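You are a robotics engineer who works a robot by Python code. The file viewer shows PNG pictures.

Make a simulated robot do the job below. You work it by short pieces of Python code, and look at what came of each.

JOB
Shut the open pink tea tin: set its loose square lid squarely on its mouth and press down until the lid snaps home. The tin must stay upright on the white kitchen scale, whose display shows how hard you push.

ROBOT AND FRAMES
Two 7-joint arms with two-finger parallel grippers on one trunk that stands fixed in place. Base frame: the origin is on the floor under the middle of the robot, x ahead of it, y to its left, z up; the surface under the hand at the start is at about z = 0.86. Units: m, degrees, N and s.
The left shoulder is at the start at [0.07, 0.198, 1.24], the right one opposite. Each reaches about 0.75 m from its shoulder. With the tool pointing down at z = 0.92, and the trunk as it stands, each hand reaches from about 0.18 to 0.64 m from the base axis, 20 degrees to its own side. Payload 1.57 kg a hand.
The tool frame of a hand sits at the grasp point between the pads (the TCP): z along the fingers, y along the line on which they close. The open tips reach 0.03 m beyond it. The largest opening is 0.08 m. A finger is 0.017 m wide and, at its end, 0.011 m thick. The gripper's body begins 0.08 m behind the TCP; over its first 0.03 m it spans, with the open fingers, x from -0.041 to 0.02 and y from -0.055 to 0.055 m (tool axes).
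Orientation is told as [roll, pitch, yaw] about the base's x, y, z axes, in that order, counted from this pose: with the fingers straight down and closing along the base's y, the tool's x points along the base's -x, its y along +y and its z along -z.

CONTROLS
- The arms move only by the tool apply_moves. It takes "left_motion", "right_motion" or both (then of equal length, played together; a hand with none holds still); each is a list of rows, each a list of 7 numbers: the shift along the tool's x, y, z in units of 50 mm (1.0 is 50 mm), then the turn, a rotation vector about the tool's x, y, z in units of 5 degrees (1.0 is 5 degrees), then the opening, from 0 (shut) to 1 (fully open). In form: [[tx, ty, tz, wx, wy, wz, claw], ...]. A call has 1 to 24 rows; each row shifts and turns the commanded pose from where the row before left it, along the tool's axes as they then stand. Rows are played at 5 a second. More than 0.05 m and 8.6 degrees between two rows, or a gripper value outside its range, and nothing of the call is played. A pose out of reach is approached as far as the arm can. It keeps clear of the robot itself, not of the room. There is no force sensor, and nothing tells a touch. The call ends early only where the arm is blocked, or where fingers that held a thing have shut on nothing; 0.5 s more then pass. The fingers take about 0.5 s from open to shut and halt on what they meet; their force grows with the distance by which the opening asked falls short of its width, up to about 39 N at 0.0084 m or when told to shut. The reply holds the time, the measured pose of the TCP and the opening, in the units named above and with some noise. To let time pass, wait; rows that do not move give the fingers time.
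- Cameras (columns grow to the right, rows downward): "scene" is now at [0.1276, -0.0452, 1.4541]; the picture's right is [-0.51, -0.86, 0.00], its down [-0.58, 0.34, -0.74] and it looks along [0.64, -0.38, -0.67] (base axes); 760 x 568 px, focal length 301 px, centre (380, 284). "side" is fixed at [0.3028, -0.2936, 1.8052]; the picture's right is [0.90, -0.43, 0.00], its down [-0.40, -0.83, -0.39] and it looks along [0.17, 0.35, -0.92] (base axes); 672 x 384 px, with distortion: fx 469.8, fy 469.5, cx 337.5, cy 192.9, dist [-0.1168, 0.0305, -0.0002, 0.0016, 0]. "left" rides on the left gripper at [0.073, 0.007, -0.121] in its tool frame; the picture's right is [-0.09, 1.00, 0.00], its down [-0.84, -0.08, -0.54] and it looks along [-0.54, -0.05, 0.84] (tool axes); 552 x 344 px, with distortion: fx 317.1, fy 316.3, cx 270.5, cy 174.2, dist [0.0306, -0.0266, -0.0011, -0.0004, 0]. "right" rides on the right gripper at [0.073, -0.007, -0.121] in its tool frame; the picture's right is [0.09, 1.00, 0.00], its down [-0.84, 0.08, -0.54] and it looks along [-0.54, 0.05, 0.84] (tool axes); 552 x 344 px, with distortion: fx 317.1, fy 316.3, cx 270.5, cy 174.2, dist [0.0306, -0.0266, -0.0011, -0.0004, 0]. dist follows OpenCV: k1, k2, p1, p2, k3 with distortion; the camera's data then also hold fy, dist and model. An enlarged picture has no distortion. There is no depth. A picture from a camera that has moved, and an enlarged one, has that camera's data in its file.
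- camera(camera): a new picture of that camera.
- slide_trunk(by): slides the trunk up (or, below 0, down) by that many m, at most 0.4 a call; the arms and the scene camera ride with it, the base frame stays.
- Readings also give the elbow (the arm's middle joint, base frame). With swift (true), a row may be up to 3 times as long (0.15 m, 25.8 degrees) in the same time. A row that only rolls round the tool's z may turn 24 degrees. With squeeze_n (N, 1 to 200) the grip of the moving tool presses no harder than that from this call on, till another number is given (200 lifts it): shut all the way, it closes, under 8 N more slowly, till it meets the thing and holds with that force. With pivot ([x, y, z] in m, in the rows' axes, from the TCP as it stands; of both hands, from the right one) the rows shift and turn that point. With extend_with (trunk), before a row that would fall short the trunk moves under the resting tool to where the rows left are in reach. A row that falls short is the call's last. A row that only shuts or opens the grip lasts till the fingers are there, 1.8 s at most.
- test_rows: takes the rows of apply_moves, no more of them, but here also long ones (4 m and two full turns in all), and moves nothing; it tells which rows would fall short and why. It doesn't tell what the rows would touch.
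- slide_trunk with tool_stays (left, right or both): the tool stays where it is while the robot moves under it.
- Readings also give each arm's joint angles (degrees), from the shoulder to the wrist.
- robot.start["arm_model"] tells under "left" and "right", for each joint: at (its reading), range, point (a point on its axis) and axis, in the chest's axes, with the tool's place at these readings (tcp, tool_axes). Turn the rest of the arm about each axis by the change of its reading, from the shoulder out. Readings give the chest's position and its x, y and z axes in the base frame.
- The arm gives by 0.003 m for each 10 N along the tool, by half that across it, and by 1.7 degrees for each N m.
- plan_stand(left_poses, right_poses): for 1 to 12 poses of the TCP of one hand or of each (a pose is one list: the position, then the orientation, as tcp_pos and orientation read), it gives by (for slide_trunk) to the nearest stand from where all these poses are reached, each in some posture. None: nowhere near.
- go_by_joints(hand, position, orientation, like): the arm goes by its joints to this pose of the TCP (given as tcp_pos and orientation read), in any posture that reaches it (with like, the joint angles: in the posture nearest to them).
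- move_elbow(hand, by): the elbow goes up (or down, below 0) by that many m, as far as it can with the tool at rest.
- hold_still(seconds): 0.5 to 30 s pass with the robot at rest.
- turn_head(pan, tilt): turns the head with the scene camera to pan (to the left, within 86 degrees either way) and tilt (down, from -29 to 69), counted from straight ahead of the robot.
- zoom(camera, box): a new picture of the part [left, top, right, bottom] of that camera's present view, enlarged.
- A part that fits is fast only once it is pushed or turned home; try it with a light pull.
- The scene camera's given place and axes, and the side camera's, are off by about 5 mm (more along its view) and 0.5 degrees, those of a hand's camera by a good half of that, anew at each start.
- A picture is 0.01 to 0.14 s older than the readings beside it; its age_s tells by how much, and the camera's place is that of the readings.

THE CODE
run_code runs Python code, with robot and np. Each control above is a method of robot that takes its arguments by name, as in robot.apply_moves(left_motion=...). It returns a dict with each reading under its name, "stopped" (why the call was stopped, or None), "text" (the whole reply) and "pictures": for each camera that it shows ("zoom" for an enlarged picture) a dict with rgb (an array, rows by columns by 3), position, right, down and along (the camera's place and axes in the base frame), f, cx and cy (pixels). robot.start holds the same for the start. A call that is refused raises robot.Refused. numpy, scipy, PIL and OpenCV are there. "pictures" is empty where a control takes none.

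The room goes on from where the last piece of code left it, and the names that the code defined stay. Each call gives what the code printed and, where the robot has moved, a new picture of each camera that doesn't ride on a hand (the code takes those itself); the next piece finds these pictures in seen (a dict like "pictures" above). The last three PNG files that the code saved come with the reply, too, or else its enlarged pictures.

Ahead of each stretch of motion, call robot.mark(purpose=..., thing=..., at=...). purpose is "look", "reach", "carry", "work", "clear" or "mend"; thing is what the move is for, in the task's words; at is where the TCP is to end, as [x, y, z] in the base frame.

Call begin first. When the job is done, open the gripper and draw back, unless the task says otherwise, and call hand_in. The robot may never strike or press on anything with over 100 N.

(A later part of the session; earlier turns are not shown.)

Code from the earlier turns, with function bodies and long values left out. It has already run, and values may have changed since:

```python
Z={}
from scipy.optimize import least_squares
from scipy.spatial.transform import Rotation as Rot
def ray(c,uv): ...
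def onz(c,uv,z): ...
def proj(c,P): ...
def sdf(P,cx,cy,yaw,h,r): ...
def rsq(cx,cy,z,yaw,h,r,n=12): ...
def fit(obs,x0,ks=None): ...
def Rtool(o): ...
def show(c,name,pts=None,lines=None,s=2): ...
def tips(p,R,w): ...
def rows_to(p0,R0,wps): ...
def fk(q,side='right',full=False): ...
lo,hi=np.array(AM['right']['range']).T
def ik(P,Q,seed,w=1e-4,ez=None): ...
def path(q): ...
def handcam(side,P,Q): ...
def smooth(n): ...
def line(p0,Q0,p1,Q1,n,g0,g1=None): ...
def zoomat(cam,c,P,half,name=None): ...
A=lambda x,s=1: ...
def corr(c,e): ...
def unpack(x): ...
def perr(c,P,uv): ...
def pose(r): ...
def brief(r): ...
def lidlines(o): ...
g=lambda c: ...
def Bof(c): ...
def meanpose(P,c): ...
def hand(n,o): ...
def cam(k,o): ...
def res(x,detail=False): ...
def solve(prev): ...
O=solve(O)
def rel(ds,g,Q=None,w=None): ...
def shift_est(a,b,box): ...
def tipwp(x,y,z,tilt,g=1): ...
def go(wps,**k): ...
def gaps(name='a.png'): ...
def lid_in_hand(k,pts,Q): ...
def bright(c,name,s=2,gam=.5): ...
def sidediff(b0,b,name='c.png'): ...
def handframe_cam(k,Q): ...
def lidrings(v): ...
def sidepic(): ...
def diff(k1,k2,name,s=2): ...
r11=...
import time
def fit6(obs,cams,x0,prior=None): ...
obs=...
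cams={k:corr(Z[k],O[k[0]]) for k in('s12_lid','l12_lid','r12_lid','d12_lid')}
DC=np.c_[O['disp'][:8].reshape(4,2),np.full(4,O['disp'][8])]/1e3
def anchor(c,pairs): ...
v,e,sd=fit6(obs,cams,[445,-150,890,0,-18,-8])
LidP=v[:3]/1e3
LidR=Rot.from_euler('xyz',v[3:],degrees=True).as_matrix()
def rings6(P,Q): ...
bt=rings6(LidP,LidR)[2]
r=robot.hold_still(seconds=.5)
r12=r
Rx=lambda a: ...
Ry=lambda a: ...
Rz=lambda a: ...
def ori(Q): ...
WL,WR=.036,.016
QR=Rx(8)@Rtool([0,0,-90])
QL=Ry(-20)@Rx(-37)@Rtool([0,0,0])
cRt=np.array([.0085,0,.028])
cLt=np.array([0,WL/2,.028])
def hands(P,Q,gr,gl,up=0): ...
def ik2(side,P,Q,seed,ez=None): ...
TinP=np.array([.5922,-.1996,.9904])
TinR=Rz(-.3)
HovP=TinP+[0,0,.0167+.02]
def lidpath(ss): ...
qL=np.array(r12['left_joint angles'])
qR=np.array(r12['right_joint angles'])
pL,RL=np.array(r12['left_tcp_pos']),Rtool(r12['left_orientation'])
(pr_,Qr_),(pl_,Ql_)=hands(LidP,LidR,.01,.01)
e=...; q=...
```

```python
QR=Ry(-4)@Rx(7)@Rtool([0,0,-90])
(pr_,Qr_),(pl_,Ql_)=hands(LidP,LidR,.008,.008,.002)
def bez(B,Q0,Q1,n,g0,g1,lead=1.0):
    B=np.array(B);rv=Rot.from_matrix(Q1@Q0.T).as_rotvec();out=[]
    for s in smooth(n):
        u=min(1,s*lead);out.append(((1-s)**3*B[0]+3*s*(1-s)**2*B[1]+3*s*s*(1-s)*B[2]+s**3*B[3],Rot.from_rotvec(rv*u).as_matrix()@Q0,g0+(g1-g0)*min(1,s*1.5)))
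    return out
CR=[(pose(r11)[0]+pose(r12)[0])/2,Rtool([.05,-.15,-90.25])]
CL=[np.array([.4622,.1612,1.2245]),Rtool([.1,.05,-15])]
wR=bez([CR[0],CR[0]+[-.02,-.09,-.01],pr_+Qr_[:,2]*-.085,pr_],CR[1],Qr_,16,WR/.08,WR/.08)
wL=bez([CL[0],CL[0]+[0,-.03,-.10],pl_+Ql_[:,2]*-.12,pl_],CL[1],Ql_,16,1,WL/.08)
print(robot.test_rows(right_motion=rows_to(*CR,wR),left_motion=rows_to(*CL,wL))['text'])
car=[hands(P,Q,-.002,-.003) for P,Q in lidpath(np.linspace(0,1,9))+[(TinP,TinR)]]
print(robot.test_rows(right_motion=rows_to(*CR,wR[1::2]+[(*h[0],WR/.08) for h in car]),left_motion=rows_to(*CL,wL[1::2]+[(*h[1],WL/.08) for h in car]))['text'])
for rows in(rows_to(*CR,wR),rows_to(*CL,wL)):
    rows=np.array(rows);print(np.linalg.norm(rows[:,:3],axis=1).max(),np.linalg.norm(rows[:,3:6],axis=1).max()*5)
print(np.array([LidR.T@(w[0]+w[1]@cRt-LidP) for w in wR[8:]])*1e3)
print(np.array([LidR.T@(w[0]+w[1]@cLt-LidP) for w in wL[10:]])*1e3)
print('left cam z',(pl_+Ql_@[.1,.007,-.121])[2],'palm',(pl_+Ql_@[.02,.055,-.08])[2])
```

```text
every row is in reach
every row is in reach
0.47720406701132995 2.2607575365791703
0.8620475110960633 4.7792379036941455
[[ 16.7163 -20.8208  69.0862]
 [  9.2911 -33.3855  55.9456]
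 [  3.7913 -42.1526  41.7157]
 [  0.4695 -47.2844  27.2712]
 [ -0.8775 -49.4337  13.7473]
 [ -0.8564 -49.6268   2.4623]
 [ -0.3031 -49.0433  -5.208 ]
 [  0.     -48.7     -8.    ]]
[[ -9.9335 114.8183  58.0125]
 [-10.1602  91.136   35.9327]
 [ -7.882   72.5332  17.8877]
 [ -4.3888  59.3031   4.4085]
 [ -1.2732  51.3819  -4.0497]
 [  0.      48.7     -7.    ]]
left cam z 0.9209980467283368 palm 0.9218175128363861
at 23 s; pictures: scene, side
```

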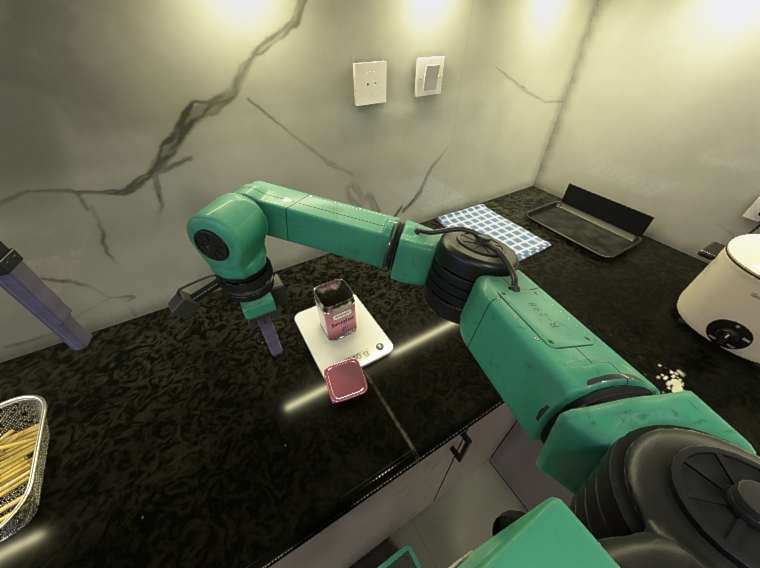

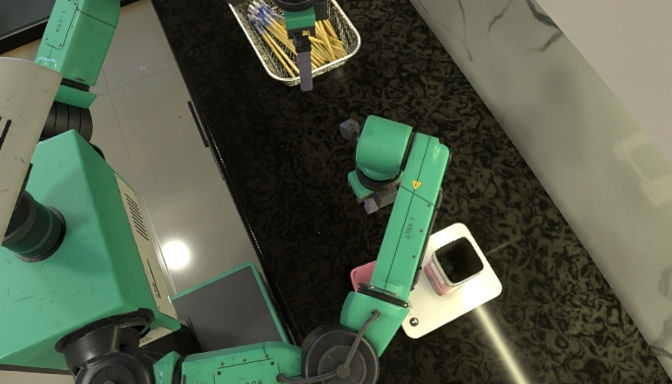

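```python
def go2(wR,wL,**k):
    r=robot.apply_moves(right_motion=rows_to(*CR,wR),left_motion=rows_to(*CL,wL),**k)
    CR[:]=[np.array(wR[-1][0]),wR[-1][1]];CL[:]=[np.array(wL[-1][0]),wL[-1][1]]
    print(r['stopped'],r['time'],r['chest position'])
    for s_,C in(('right',CR),('left',CL)):
        print(s_,'err mm',np.round((np.array(r[s_+'_tcp_pos'])-C[0])*1e3,1),'deg',np.round(Rot.from_matrix(Rtool(r[s_+'_orientation'])@C[1].T).as_rotvec(degrees=True),2),r[s_+'_grip_width'],r[s_+'_joint angles'])
    return r
robot.mark(purpose='mend',thing='square lid, taken between both hands',at=[float(x) for x in pr_])
r=go2(wR,wL);r13=r
cr=robot.camera(camera='right')['pictures']['right'];show(corr(cr,O['r']),'a.png',lines=rings6(LidP,LidR))
cl=robot.camera(camera='left')['pictures']['left'];show(corr(cl,O['l']),'b.png',lines=rings6(LidP,LidR)+tips(np.array(r['left_tcp_pos']),Rtool(r['left_orientation']),r['left_grip_width']))
cs=robot.camera(camera='scene')['pictures']['scene'];show(zoomat('scene',cs,[.45,-.15,.88],70,'s13_lid'),'c.png',s=1.5)
```

```text
None 27.1 [0.0025, -0.0013, 1.2374]
right err mm [0.6 0.3 0.5] deg [0.23 0.26 0.  ] 0.0162 [57.8, 71.1, -78.0, 111.5, -120.2, 57.2, -36.0]
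left err mm [-1.3 -1.6  1.8] deg [-0.03 -0.08  0.11] 0.0364 [60.5, 32.7, -105.9, 107.3, 10.6, -28.9, 94.2]
at 27 s; pictures: scene, side, a.png, b.png, c.png
```

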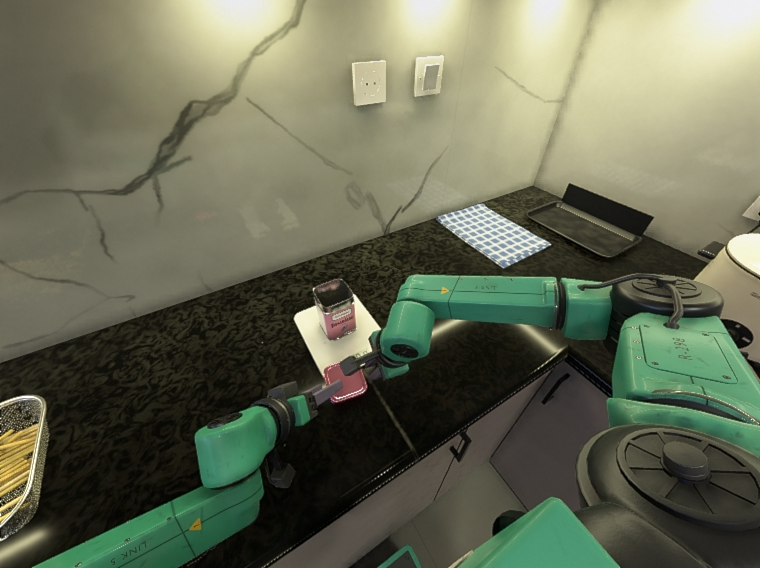

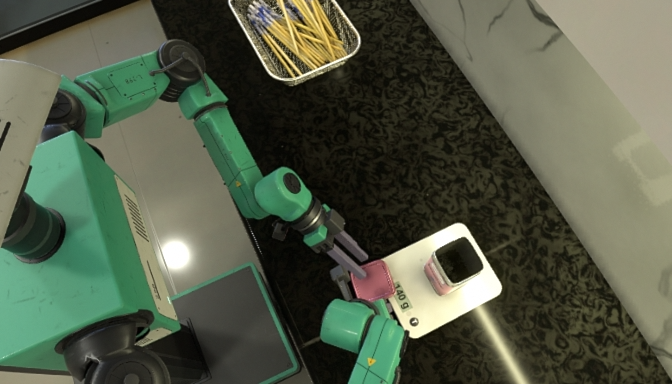

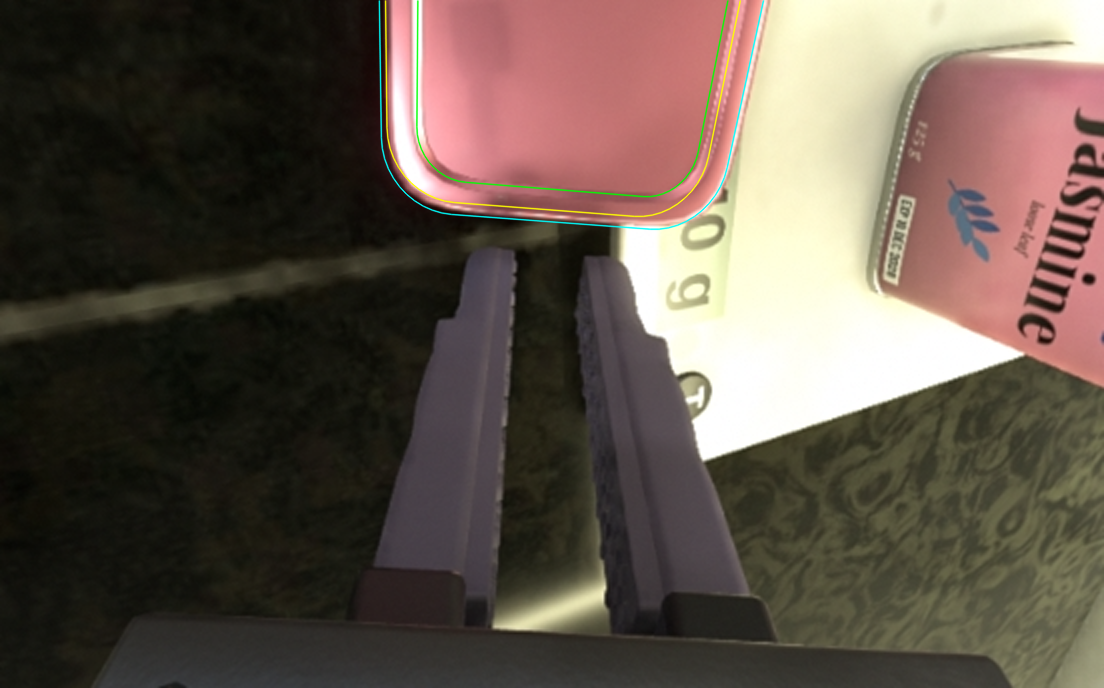

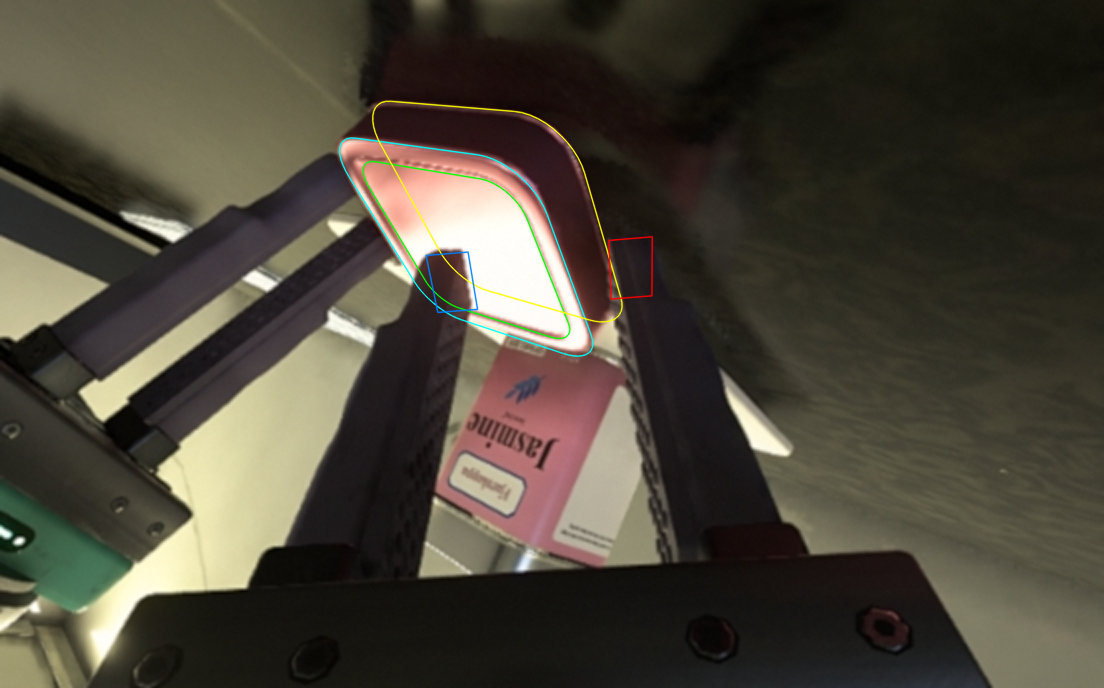

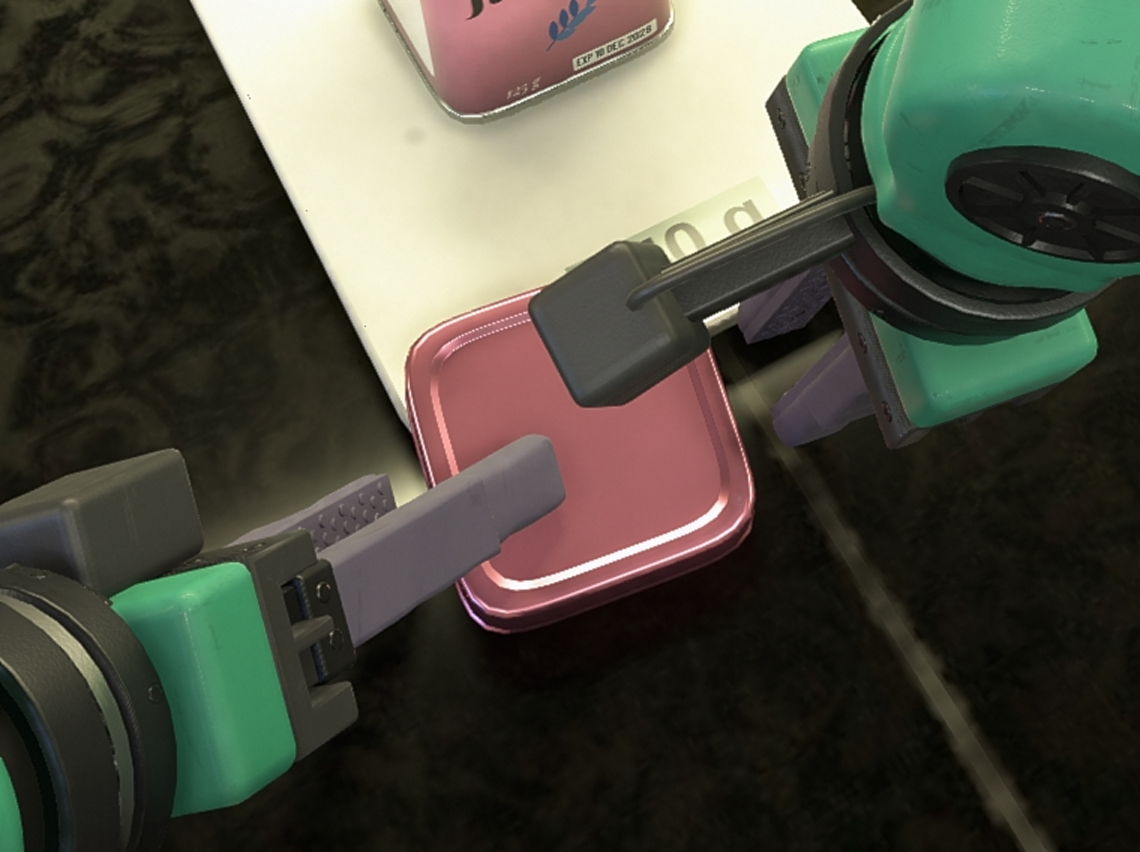

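```python
CL[0]=CL[0]+np.array([-.9,-1.1,1.3])/1e3;CR[0]=CR[0]+np.array([.3,.2,.3])/1e3
def both(seq):
    hs=[hands(*s) for s in seq];return [(*h[0],WR/.08) for h in hs],[(*h[1],WL/.08) for h in hs]
r=go2(*both([(LidP,LidR,g_,g_,u_) for g_,u_ in[(.005,.0005),(.002,0),(0,0),(-.0018,0),(-.003,0)]]));r14=r
def contacts(r,P,Q):
    a_=np.array(r['right_tcp_pos'])+Rtool(r['right_orientation'])@cRt;b_=np.array(r['left_tcp_pos'])+Rtool(r['left_orientation'])@cLt
    print('contacts in lid frame',np.round(Q.T@(a_-P)*1e3,1),np.round(Q.T@(b_-P)*1e3,1),'dist',round(np.linalg.norm(a_-b_)*1e3,1))
contacts(r,LidP,LidR)
Z['r14']=robot.zoom(camera='right',box=[160,0,420,162])['pictures']['zoom'];bright(Z['r14'],'a.png',gam=.7)
Z['l14']=robot.zoom(camera='left',box=[125,35,375,191])['pictures']['zoom'];bright(Z['l14'],'b.png',gam=.55)
cd_=robot.camera(camera='side')['pictures']['side'];bright(zoomat('side',cd_,[.45,-.145,.88],60,'d14'),'c.png',1.6,.8)
```

```text
None 28.4 [0.0021, -0.0011, 1.2374]
right err mm [-1.1 -3.5 -1.9] deg [-0.26  0.32 -0.1 ] 0.0162 [57.8, 68.9, -78.0, 111.2, -121.9, 58.8, -33.9]
left err mm [ 0.4  2.5 -1.6] deg [ 0.36 -0.14  0.52] 0.0369 [59.8, 30.9, -105.5, 105.8, 10.4, -29.9, 94.3]
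contacts in lid frame [ -1.3 -41.5 -11.7] [ -0.4  40.6 -10.6] dist 82.1
at 28 s; pictures: scene, side, a.png, b.png, c.png
```

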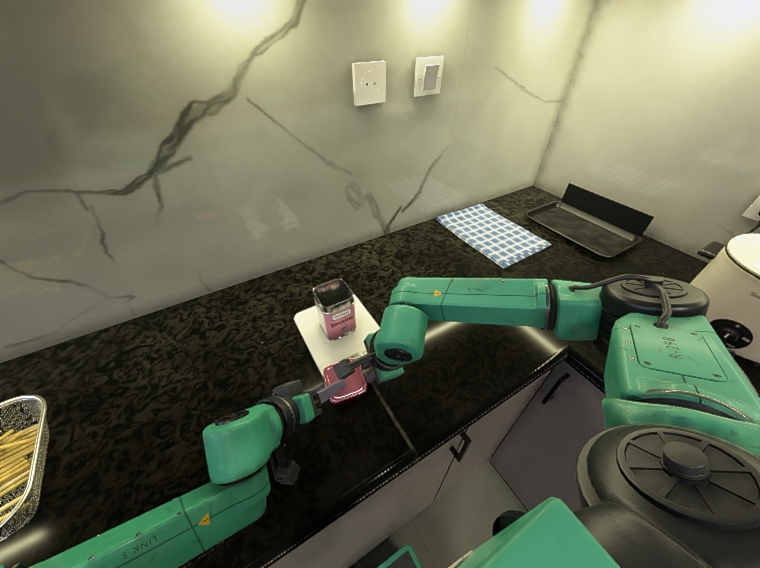

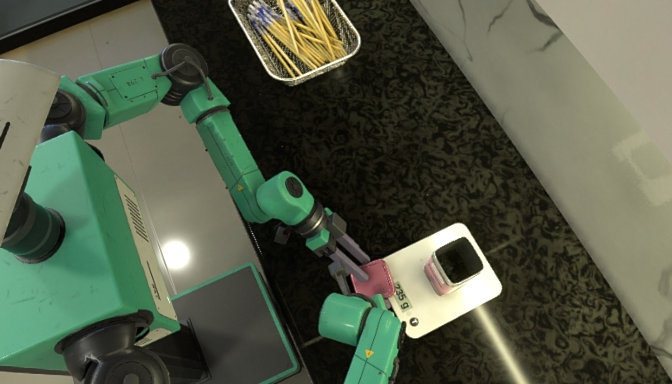

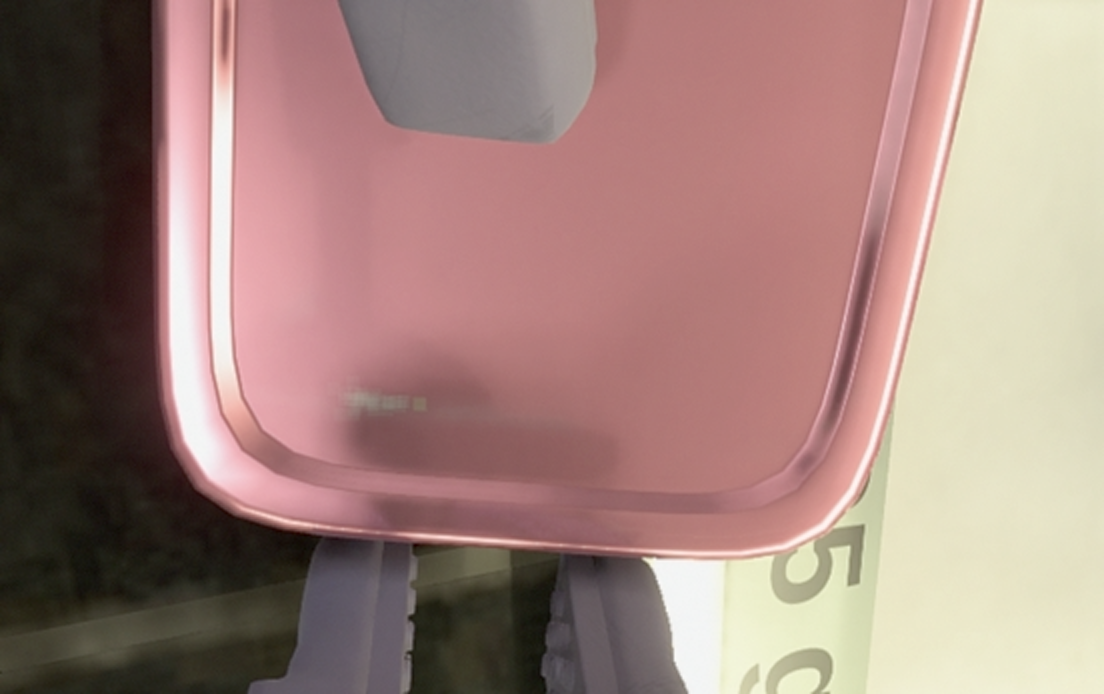

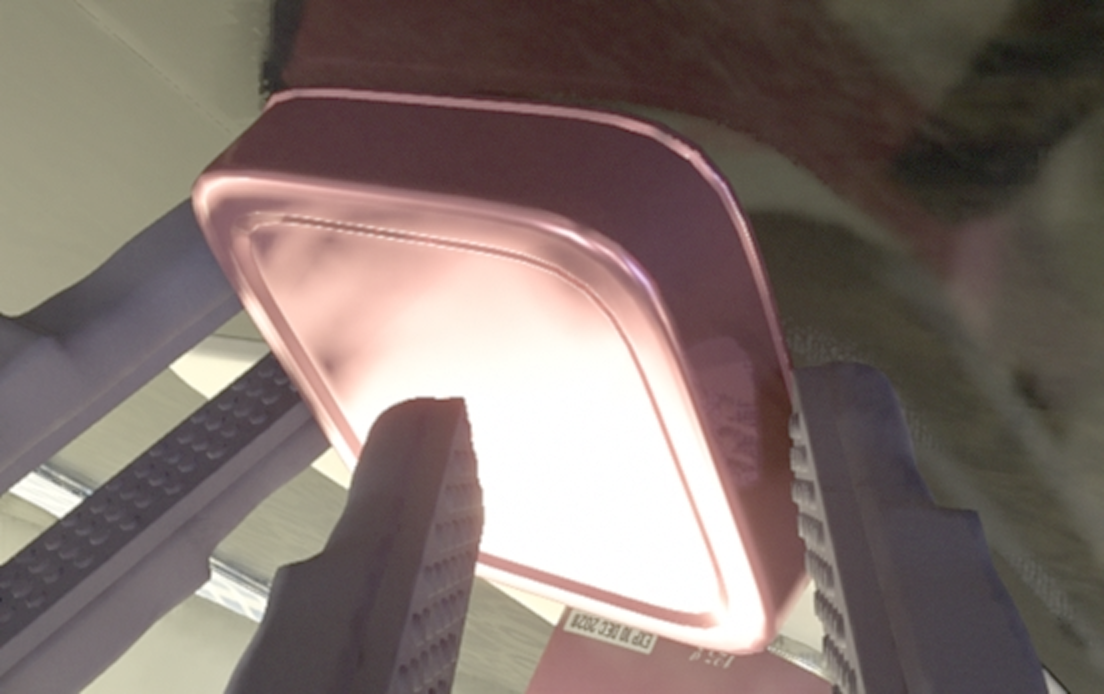

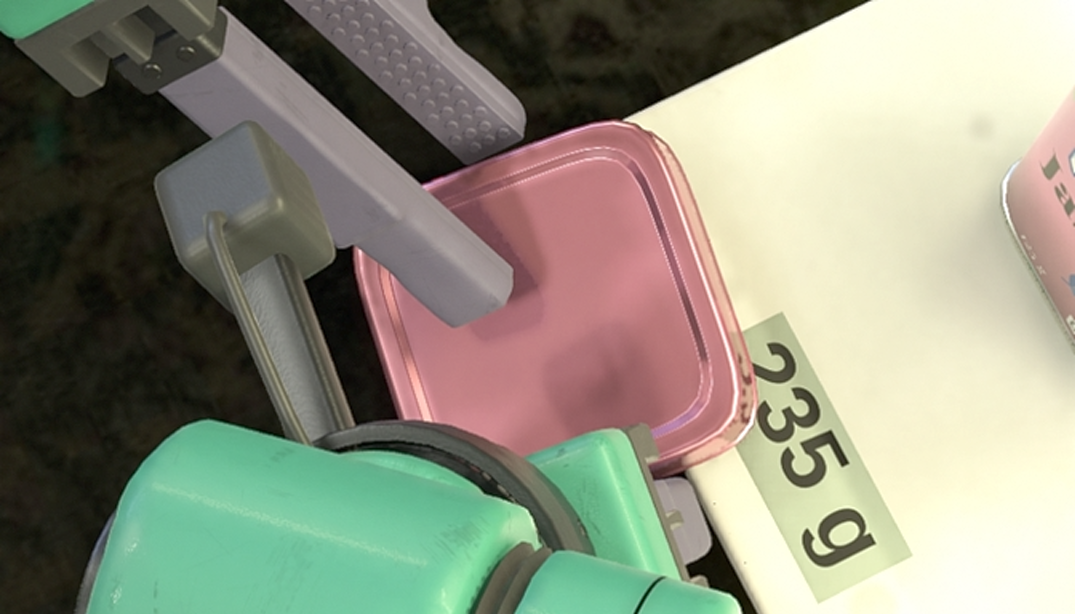

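```python
robot.mark(purpose='carry',thing='square lid',at=[float(x) for x in hands(TinP+[0,0,.008],TinR,0,0)[0][0]])
seq=[(P,Q,-.0038,-.0038) for P,Q in lidpath(.09*smooth(5))]
r=go2(*both(seq));r15=r;contacts(r,*seq[-1][:2])
Z['r15']=robot.zoom(camera='right',box=[160,0,420,162])['pictures']['zoom'];diff('r14','r15','a.png')
Z['l15']=robot.zoom(camera='left',box=[125,35,375,191])['pictures']['zoom'];bright(Z['l15'],'b.png',gam=.55)
```

```text
None 29.9 [0.0017, -0.0012, 1.239]
right err mm [-1.4 -2.7 -3. ] deg [-0.46  0.31 -0.25] 0.0162 [60.1, 70.7, -76.0, 114.0, -119.0, 62.5, -34.6]
left err mm [ 1.8  3.5 -2.2] deg [ 0.86 -0.15  0.63] 0.0373 [65.5, 31.7, -107.1, 110.6, 14.5, -32.9, 95.2]
contacts in lid frame [ -2.  -40.1 -12.7] [  0.6  41.2 -11.5] dist 81.3
at 30 s; pictures: scene, side, a.png, b.png
```

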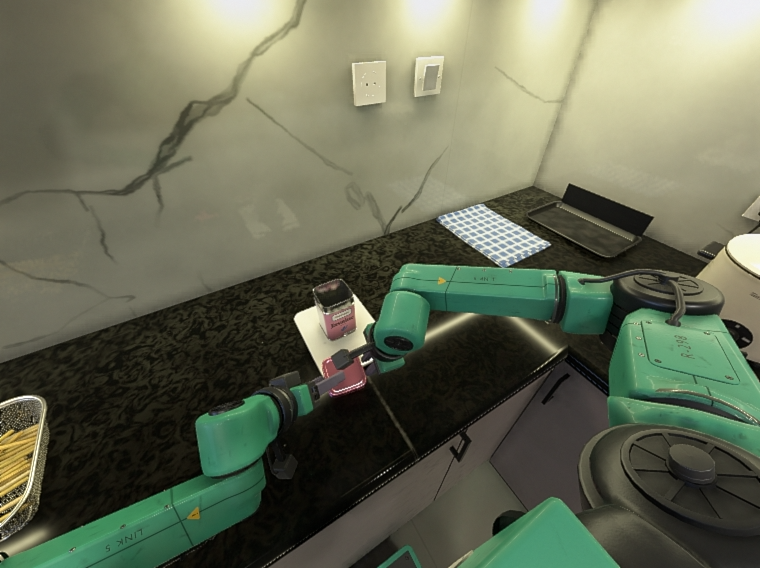

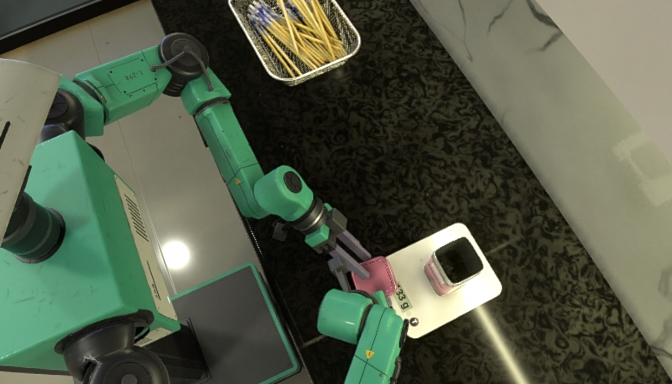

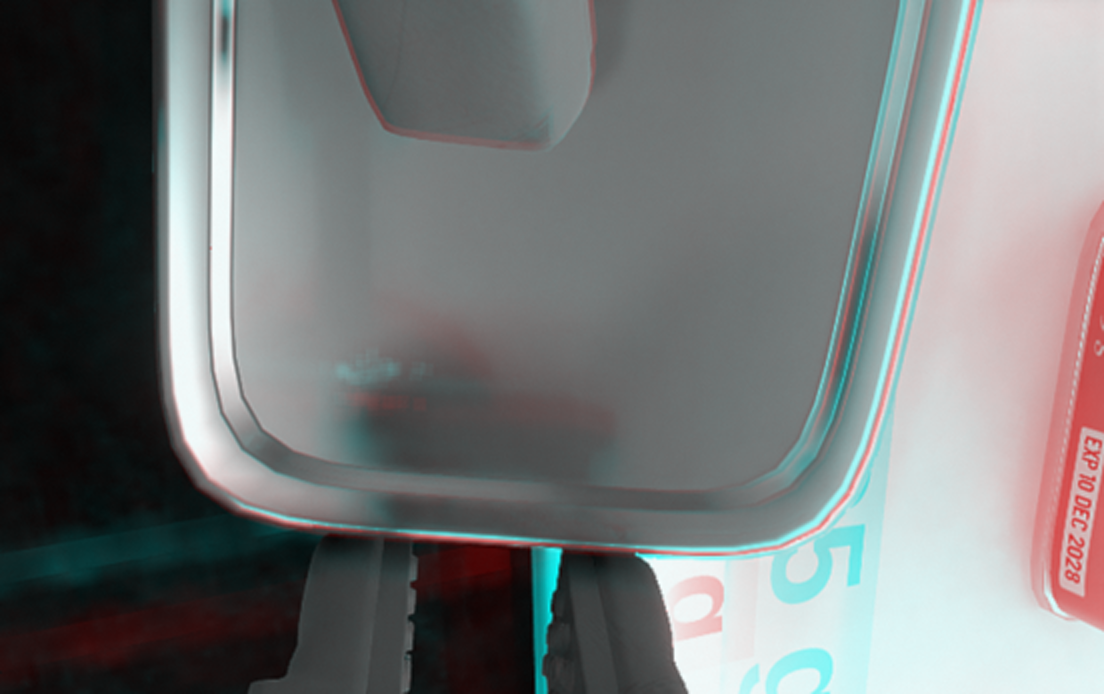

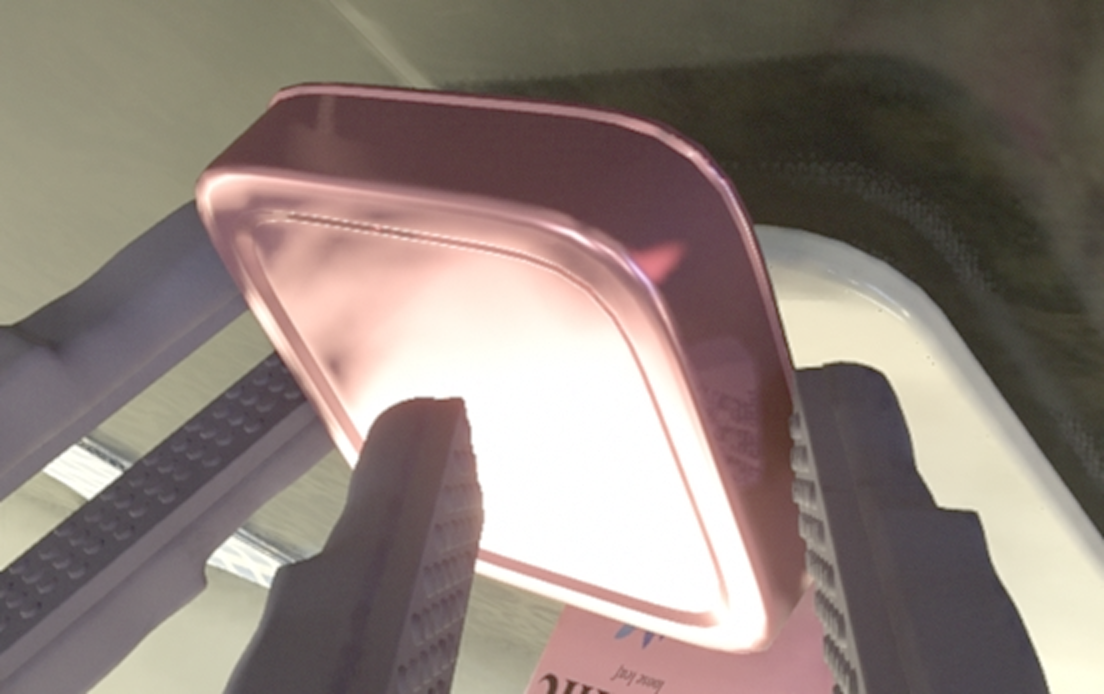

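```python
seq=[(P,Q,-.004,-.004) for P,Q in lidpath(.09+(.6-.09)*smooth(18))]
r=go2(*both(seq));r16=r;contacts(r,*seq[-1][:2])
Z['r16']=robot.zoom(camera='right',box=[160,0,420,162])['pictures']['zoom'];diff('r15','r16','a.png')
Z['l16']=robot.zoom(camera='left',box=[125,35,375,191])['pictures']['zoom'];bright(Z['l16'],'b.png',gam=.55)
```

```text
None 33.9 [0.0035, -0.0013, 1.2401]
right err mm [ 0.1 -5.  -2. ] deg [-0.28  0.15 -0.43] 0.0162 [73.8, 58.6, -68.2, 88.1, -97.1, 87.1, -60.5]
left err mm [ 1.7  3.4 -1.1] deg [0.7  0.25 0.3 ] 0.0374 [90.2, 24.5, -102.5, 108.2, 64.0, -39.5, 86.0]
contacts in lid frame [  0.2 -41.9 -12.1] [  1.3  40.6 -10.3] dist 82.5
at 34 s; pictures: scene, side, a.png, b.png
```

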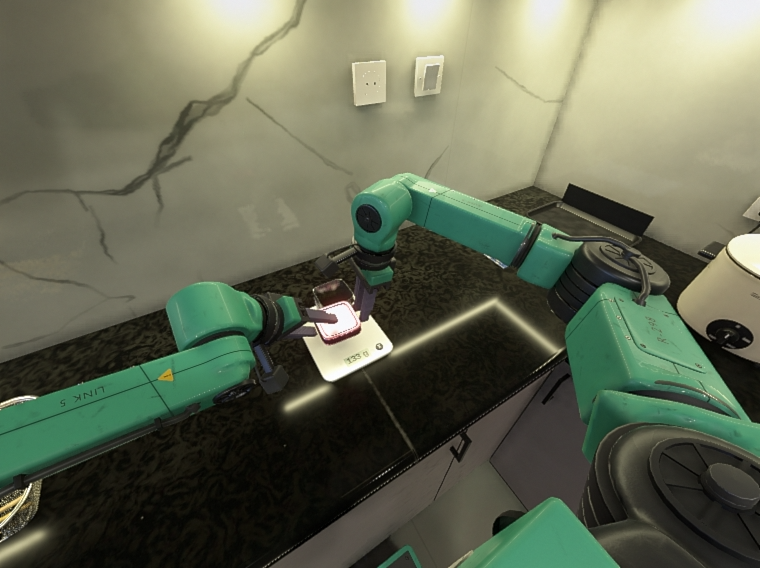

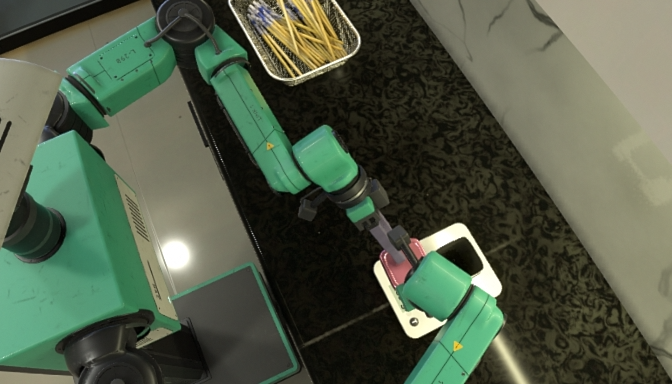

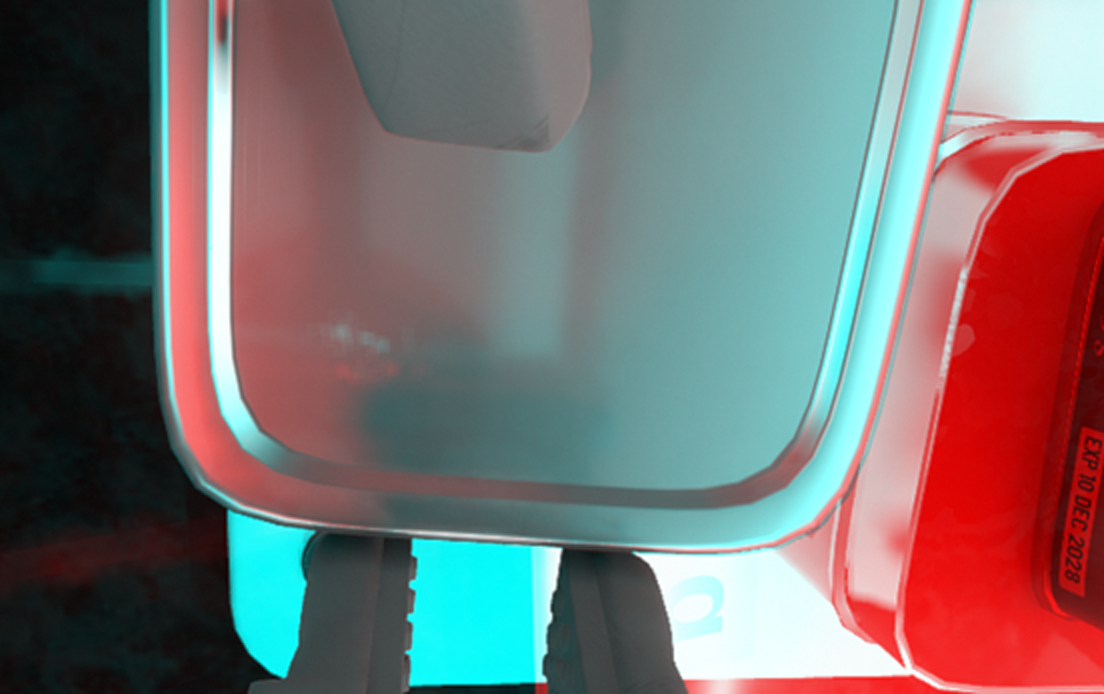

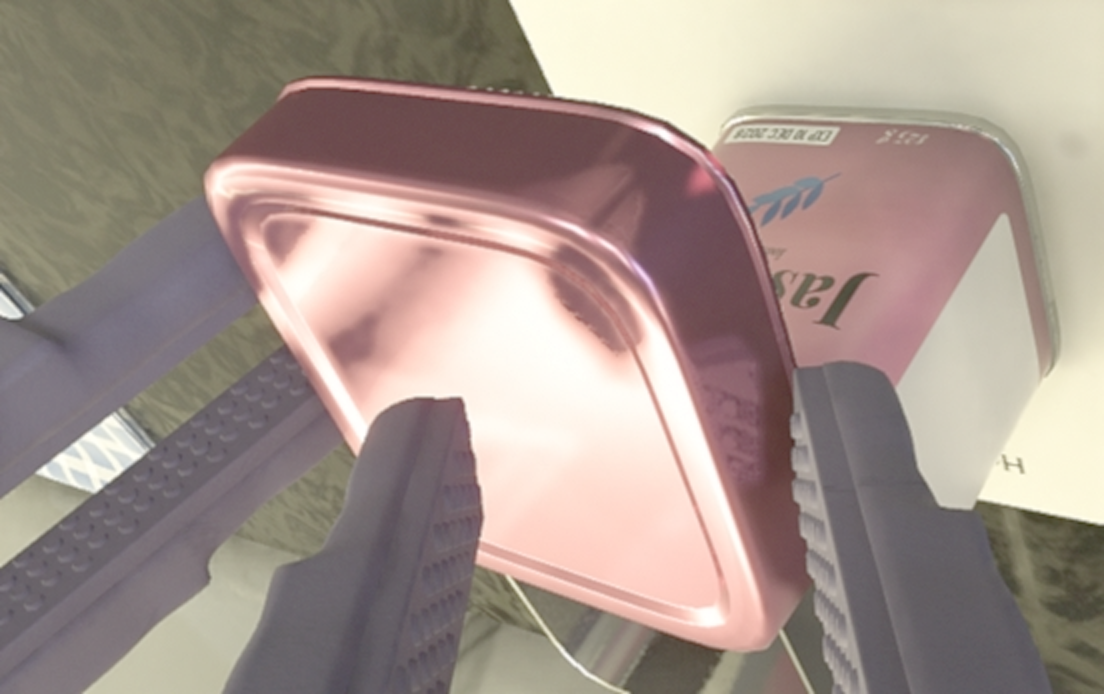

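```python
sm=smooth(14)
seq=[(P+[0,0,-.006*u**3],Q,-.0045,-.004) for (P,Q),u in zip(lidpath(.6+.4*sm),sm)]
r=go2(*both(seq));r17=r;contacts(r,*seq[-1][:2]);LC=[seq[-1][0].copy(),seq[-1][1].copy()];print(LC[0])
Z['r17']=robot.zoom(camera='right',box=[160,0,420,162])['pictures']['zoom']
Z['l17']=robot.zoom(camera='left',box=[130,15,410,191])['pictures']['zoom'];bright(Z['l17'],'a.png',gam=.8)
cs=robot.camera(camera='scene')['pictures']['scene'];show(zoomat('scene',cs,[.58,-.2,.975],63,'s17'),'b.png',s=1.5)
cd_=robot.camera(camera='side')['pictures']['side'];bright(zoomat('side',cd_,[.58,-.19,.99],56,'d17'),'c.png',1.6,.9)
```

```text
None 37.1 [0.0049, -0.0015, 1.242]
right err mm [-0.9 -4.6 -3.6] deg [-0.38  0.13 -0.28] 0.0162 [82.2, 35.1, -69.8, 40.0, -99.8, 90.6, -86.3]
left err mm [ 1.4  2.9 -2. ] deg [ 1.03 -0.11  0.18] 0.0374 [88.0, 3.9, -94.8, 68.2, 90.4, -43.9, 57.0]
contacts in lid frame [ -0.9 -41.  -13.7] [  1.5  40.2 -11. ] dist 81.2
[ 0.5922 -0.1996  1.0211]
at 37 s; pictures: scene, side, a.png, b.png, c.png
```

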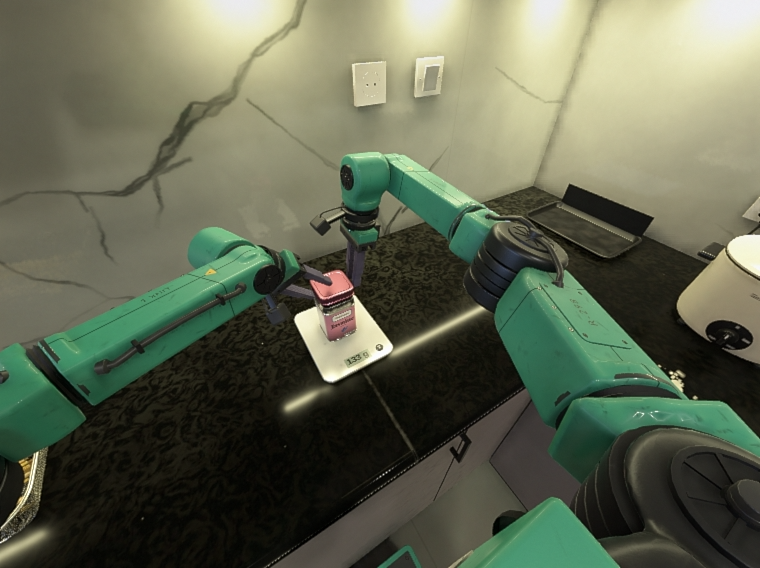

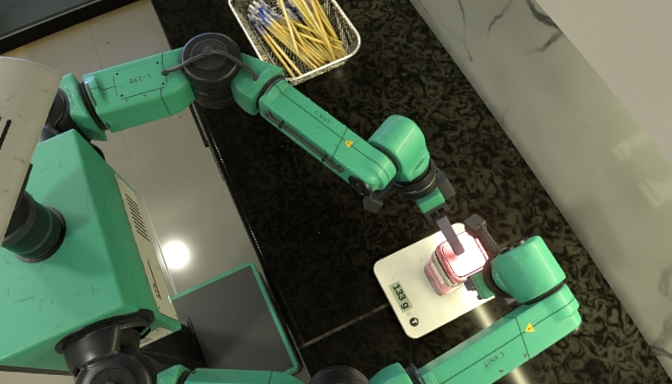

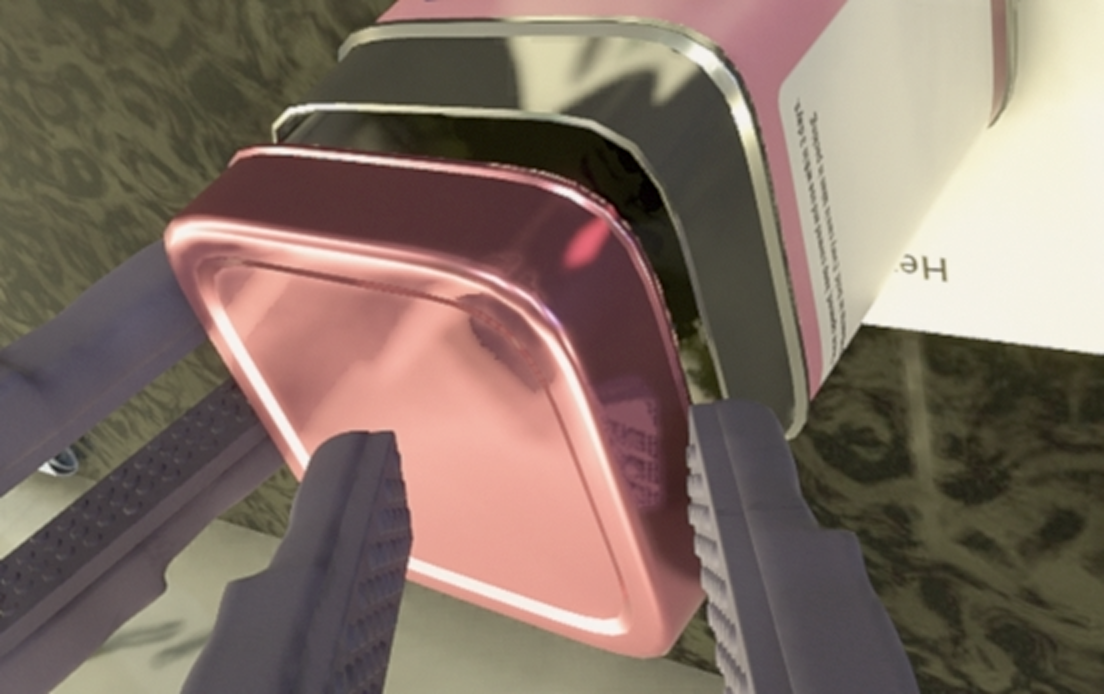

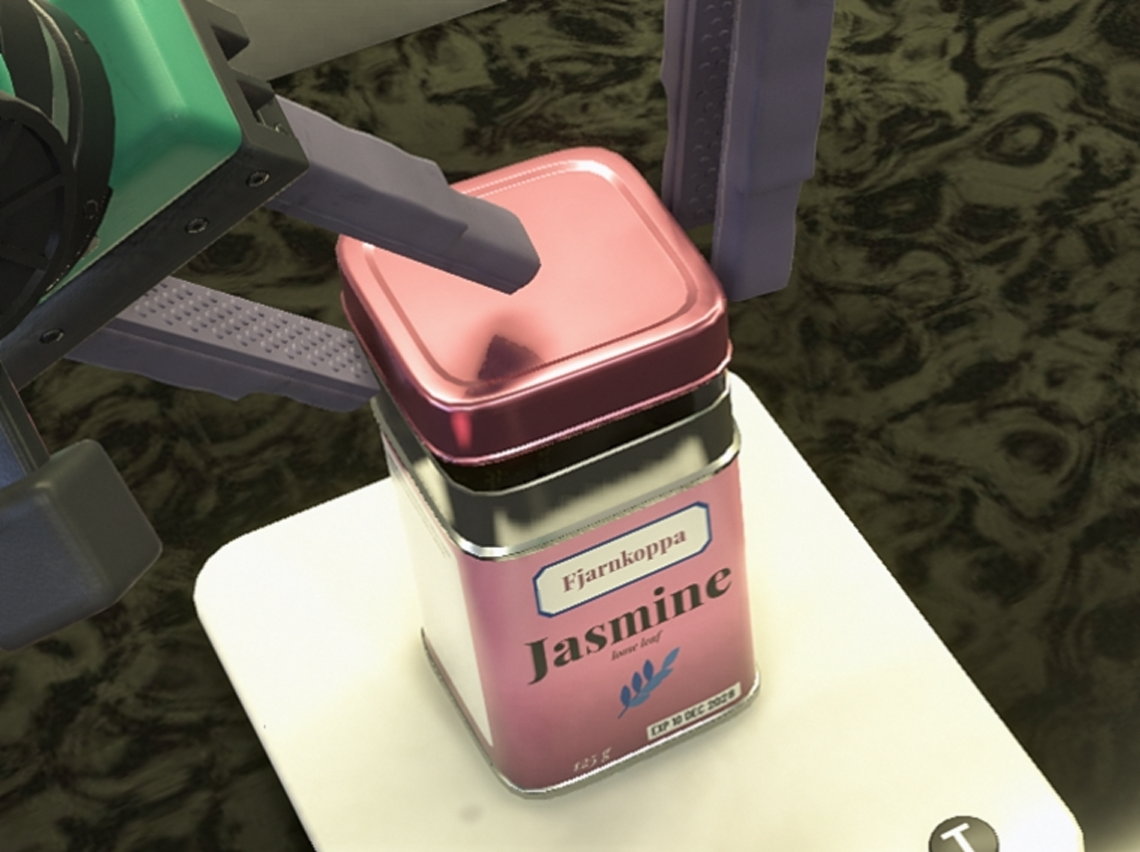

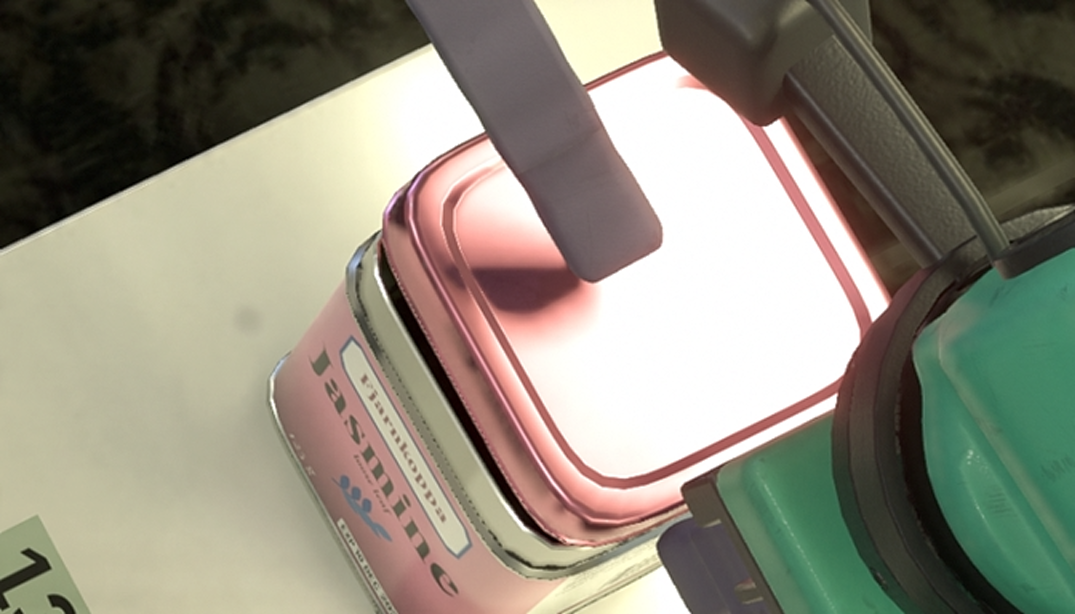

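```python
RING={'pan':(0,.03039,.01056),'top':(0,.03765,.015),'bot':(-.0161,.03865,.016)}
def fitrel(obs,x0,free_tin=False):
    ks=sorted({o[0] for o in obs})
    def cs_(v):return {k:corr(corr(Z[k],O[k[0]]),v[9+6*i:15+6*i]) for i,k in enumerate(ks)}
    def f(v,det=False):
        cams=cs_(v);Q=Rot.from_euler('xyz',v[3:6],degrees=True).as_matrix();out=[];t=O['rim']
        for k,kind,pts in obs:
            c=cams[k]
            if kind=='rim':out.append(sdf(onz(c,pts,t[2]/1e3),(t[0]+v[6])/1e3,(t[1]+v[7])/1e3,t[3]+v[8],t[4]/1e3,t[5]/1e3)*1e3/.35);continue
            dz,h,rr=RING[kind];o=Q.T@(c['position']-v[:3]/1e3);d=ray(c,pts)@Q
            out.append(sdf(o+d*((dz-o[2])/d[:,2])[:,None],0,0,0,h,rr)*1e3/.35)
        if det:return out
        out.append(v[6:9]/.2)
        for i,k in enumerate(ks):out.append(v[9+6*i:15+6*i]/np.array([1,1,1,.15,.15,.15])/(.15 if k[0]=='d' else 1))
        return np.concatenate(out)
    s=least_squares(f,np.r_[x0,np.zeros(3+6*len(ks))]);sd=np.sqrt(np.diag(np.linalg.inv(s.jac.T@s.jac)))
    print('lid - rim',s.x[:3]-O['rim'][:3]-np.r_[s.x[6:8],0],'angles',s.x[3:6]-[0,0,O['rim'][3]+s.x[8]],'sd',sd[:6]);print([(o[0],o[1],round(float(np.sqrt(np.mean(e**2)))*.35,2)) for o,e in zip(obs,f(s.x,True))])
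    return s.x[:6],cs_(s.x)
obs=[('l17','rim',A([(275,126),(290,111),(315,107),(420,111),(530,115),(590,124),(636,155),(669,205),(700,305),(724,390)],2)),
('l17','bot',A([(285,146),(380,153),(480,161),(660,282),(676,340),(689,392)],2)),
('l17','pan',A([(240,267),(340,286),(440,305),(555,425),(590,515),(618,590),(440,574),(510,597),(575,617),(228,302),(268,380),(305,450)],2)),
('s17','rim',A([(450,482),(473,493),(501,492),(590,456),(680,421),(712,404),(726,385),(425,446)],1.5)),
('s17','bot',A([(520,459),(600,426),(690,389),(350,315),(385,375),(420,432)],1.5)),
('s17','pan',A([(480,200),(520,185),(555,172),(585,171),(610,187),(645,234),(680,283),(685,300),(675,318),(650,331),(580,358),(480,385),(450,377),(430,360),(400,308),(372,260)],1.5)),
('d17','pan',A([(457,225),(460,200),(480,177),(490,300),(550,420),(575,458),(600,476),(635,474),(730,430),(825,385),(855,315),(805,225),(755,137)],1.6)),
('d17','rim',A([(381,270),(430,365),(480,460),(510,512),(535,536)],1.6)),
('d17','top',A([(600,79),(655,55),(795,130),(840,212),(880,285)],1.6))]
v,cams=fitrel(obs,[592,-200,1020,0,0,0])
Rg=rings6(v[:3]/1e3,Rot.from_euler('xyz',v[3:],degrees=True).as_matrix());t=O['rim']
RimL=rsq(t[0]/1e3,t[1]/1e3,t[2]/1e3,t[3],t[4]/1e3,t[5]/1e3)
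show(cams['l17'],'a.png',lines=Rg+[RimL]);show(cams['s17'],'b.png',lines=Rg+[RimL],s=1.5);show(corr(Z['r17'],O['r']),'c.png',lines=Rg)
```

```text
lid - rim [ 2.8594 -0.2778 25.5264] angles [ 2.1213 -1.4594 -0.3695] sd [0.2535 0.2301 0.2718 0.1962 0.1736 0.221 ]
[('l17', 'rim', 0.39), ('l17', 'bot', 0.29), ('l17', 'pan', 0.66), ('s17', 'rim', 0.34), ('s17', 'bot', 0.99), ('s17', 'pan', 0.54), ('d17', 'pan', 0.42), ('d17', 'rim', 0.41), ('d17', 'top', 0.36)]
at 37 s; pictures: a.png, b.png, c.png
```

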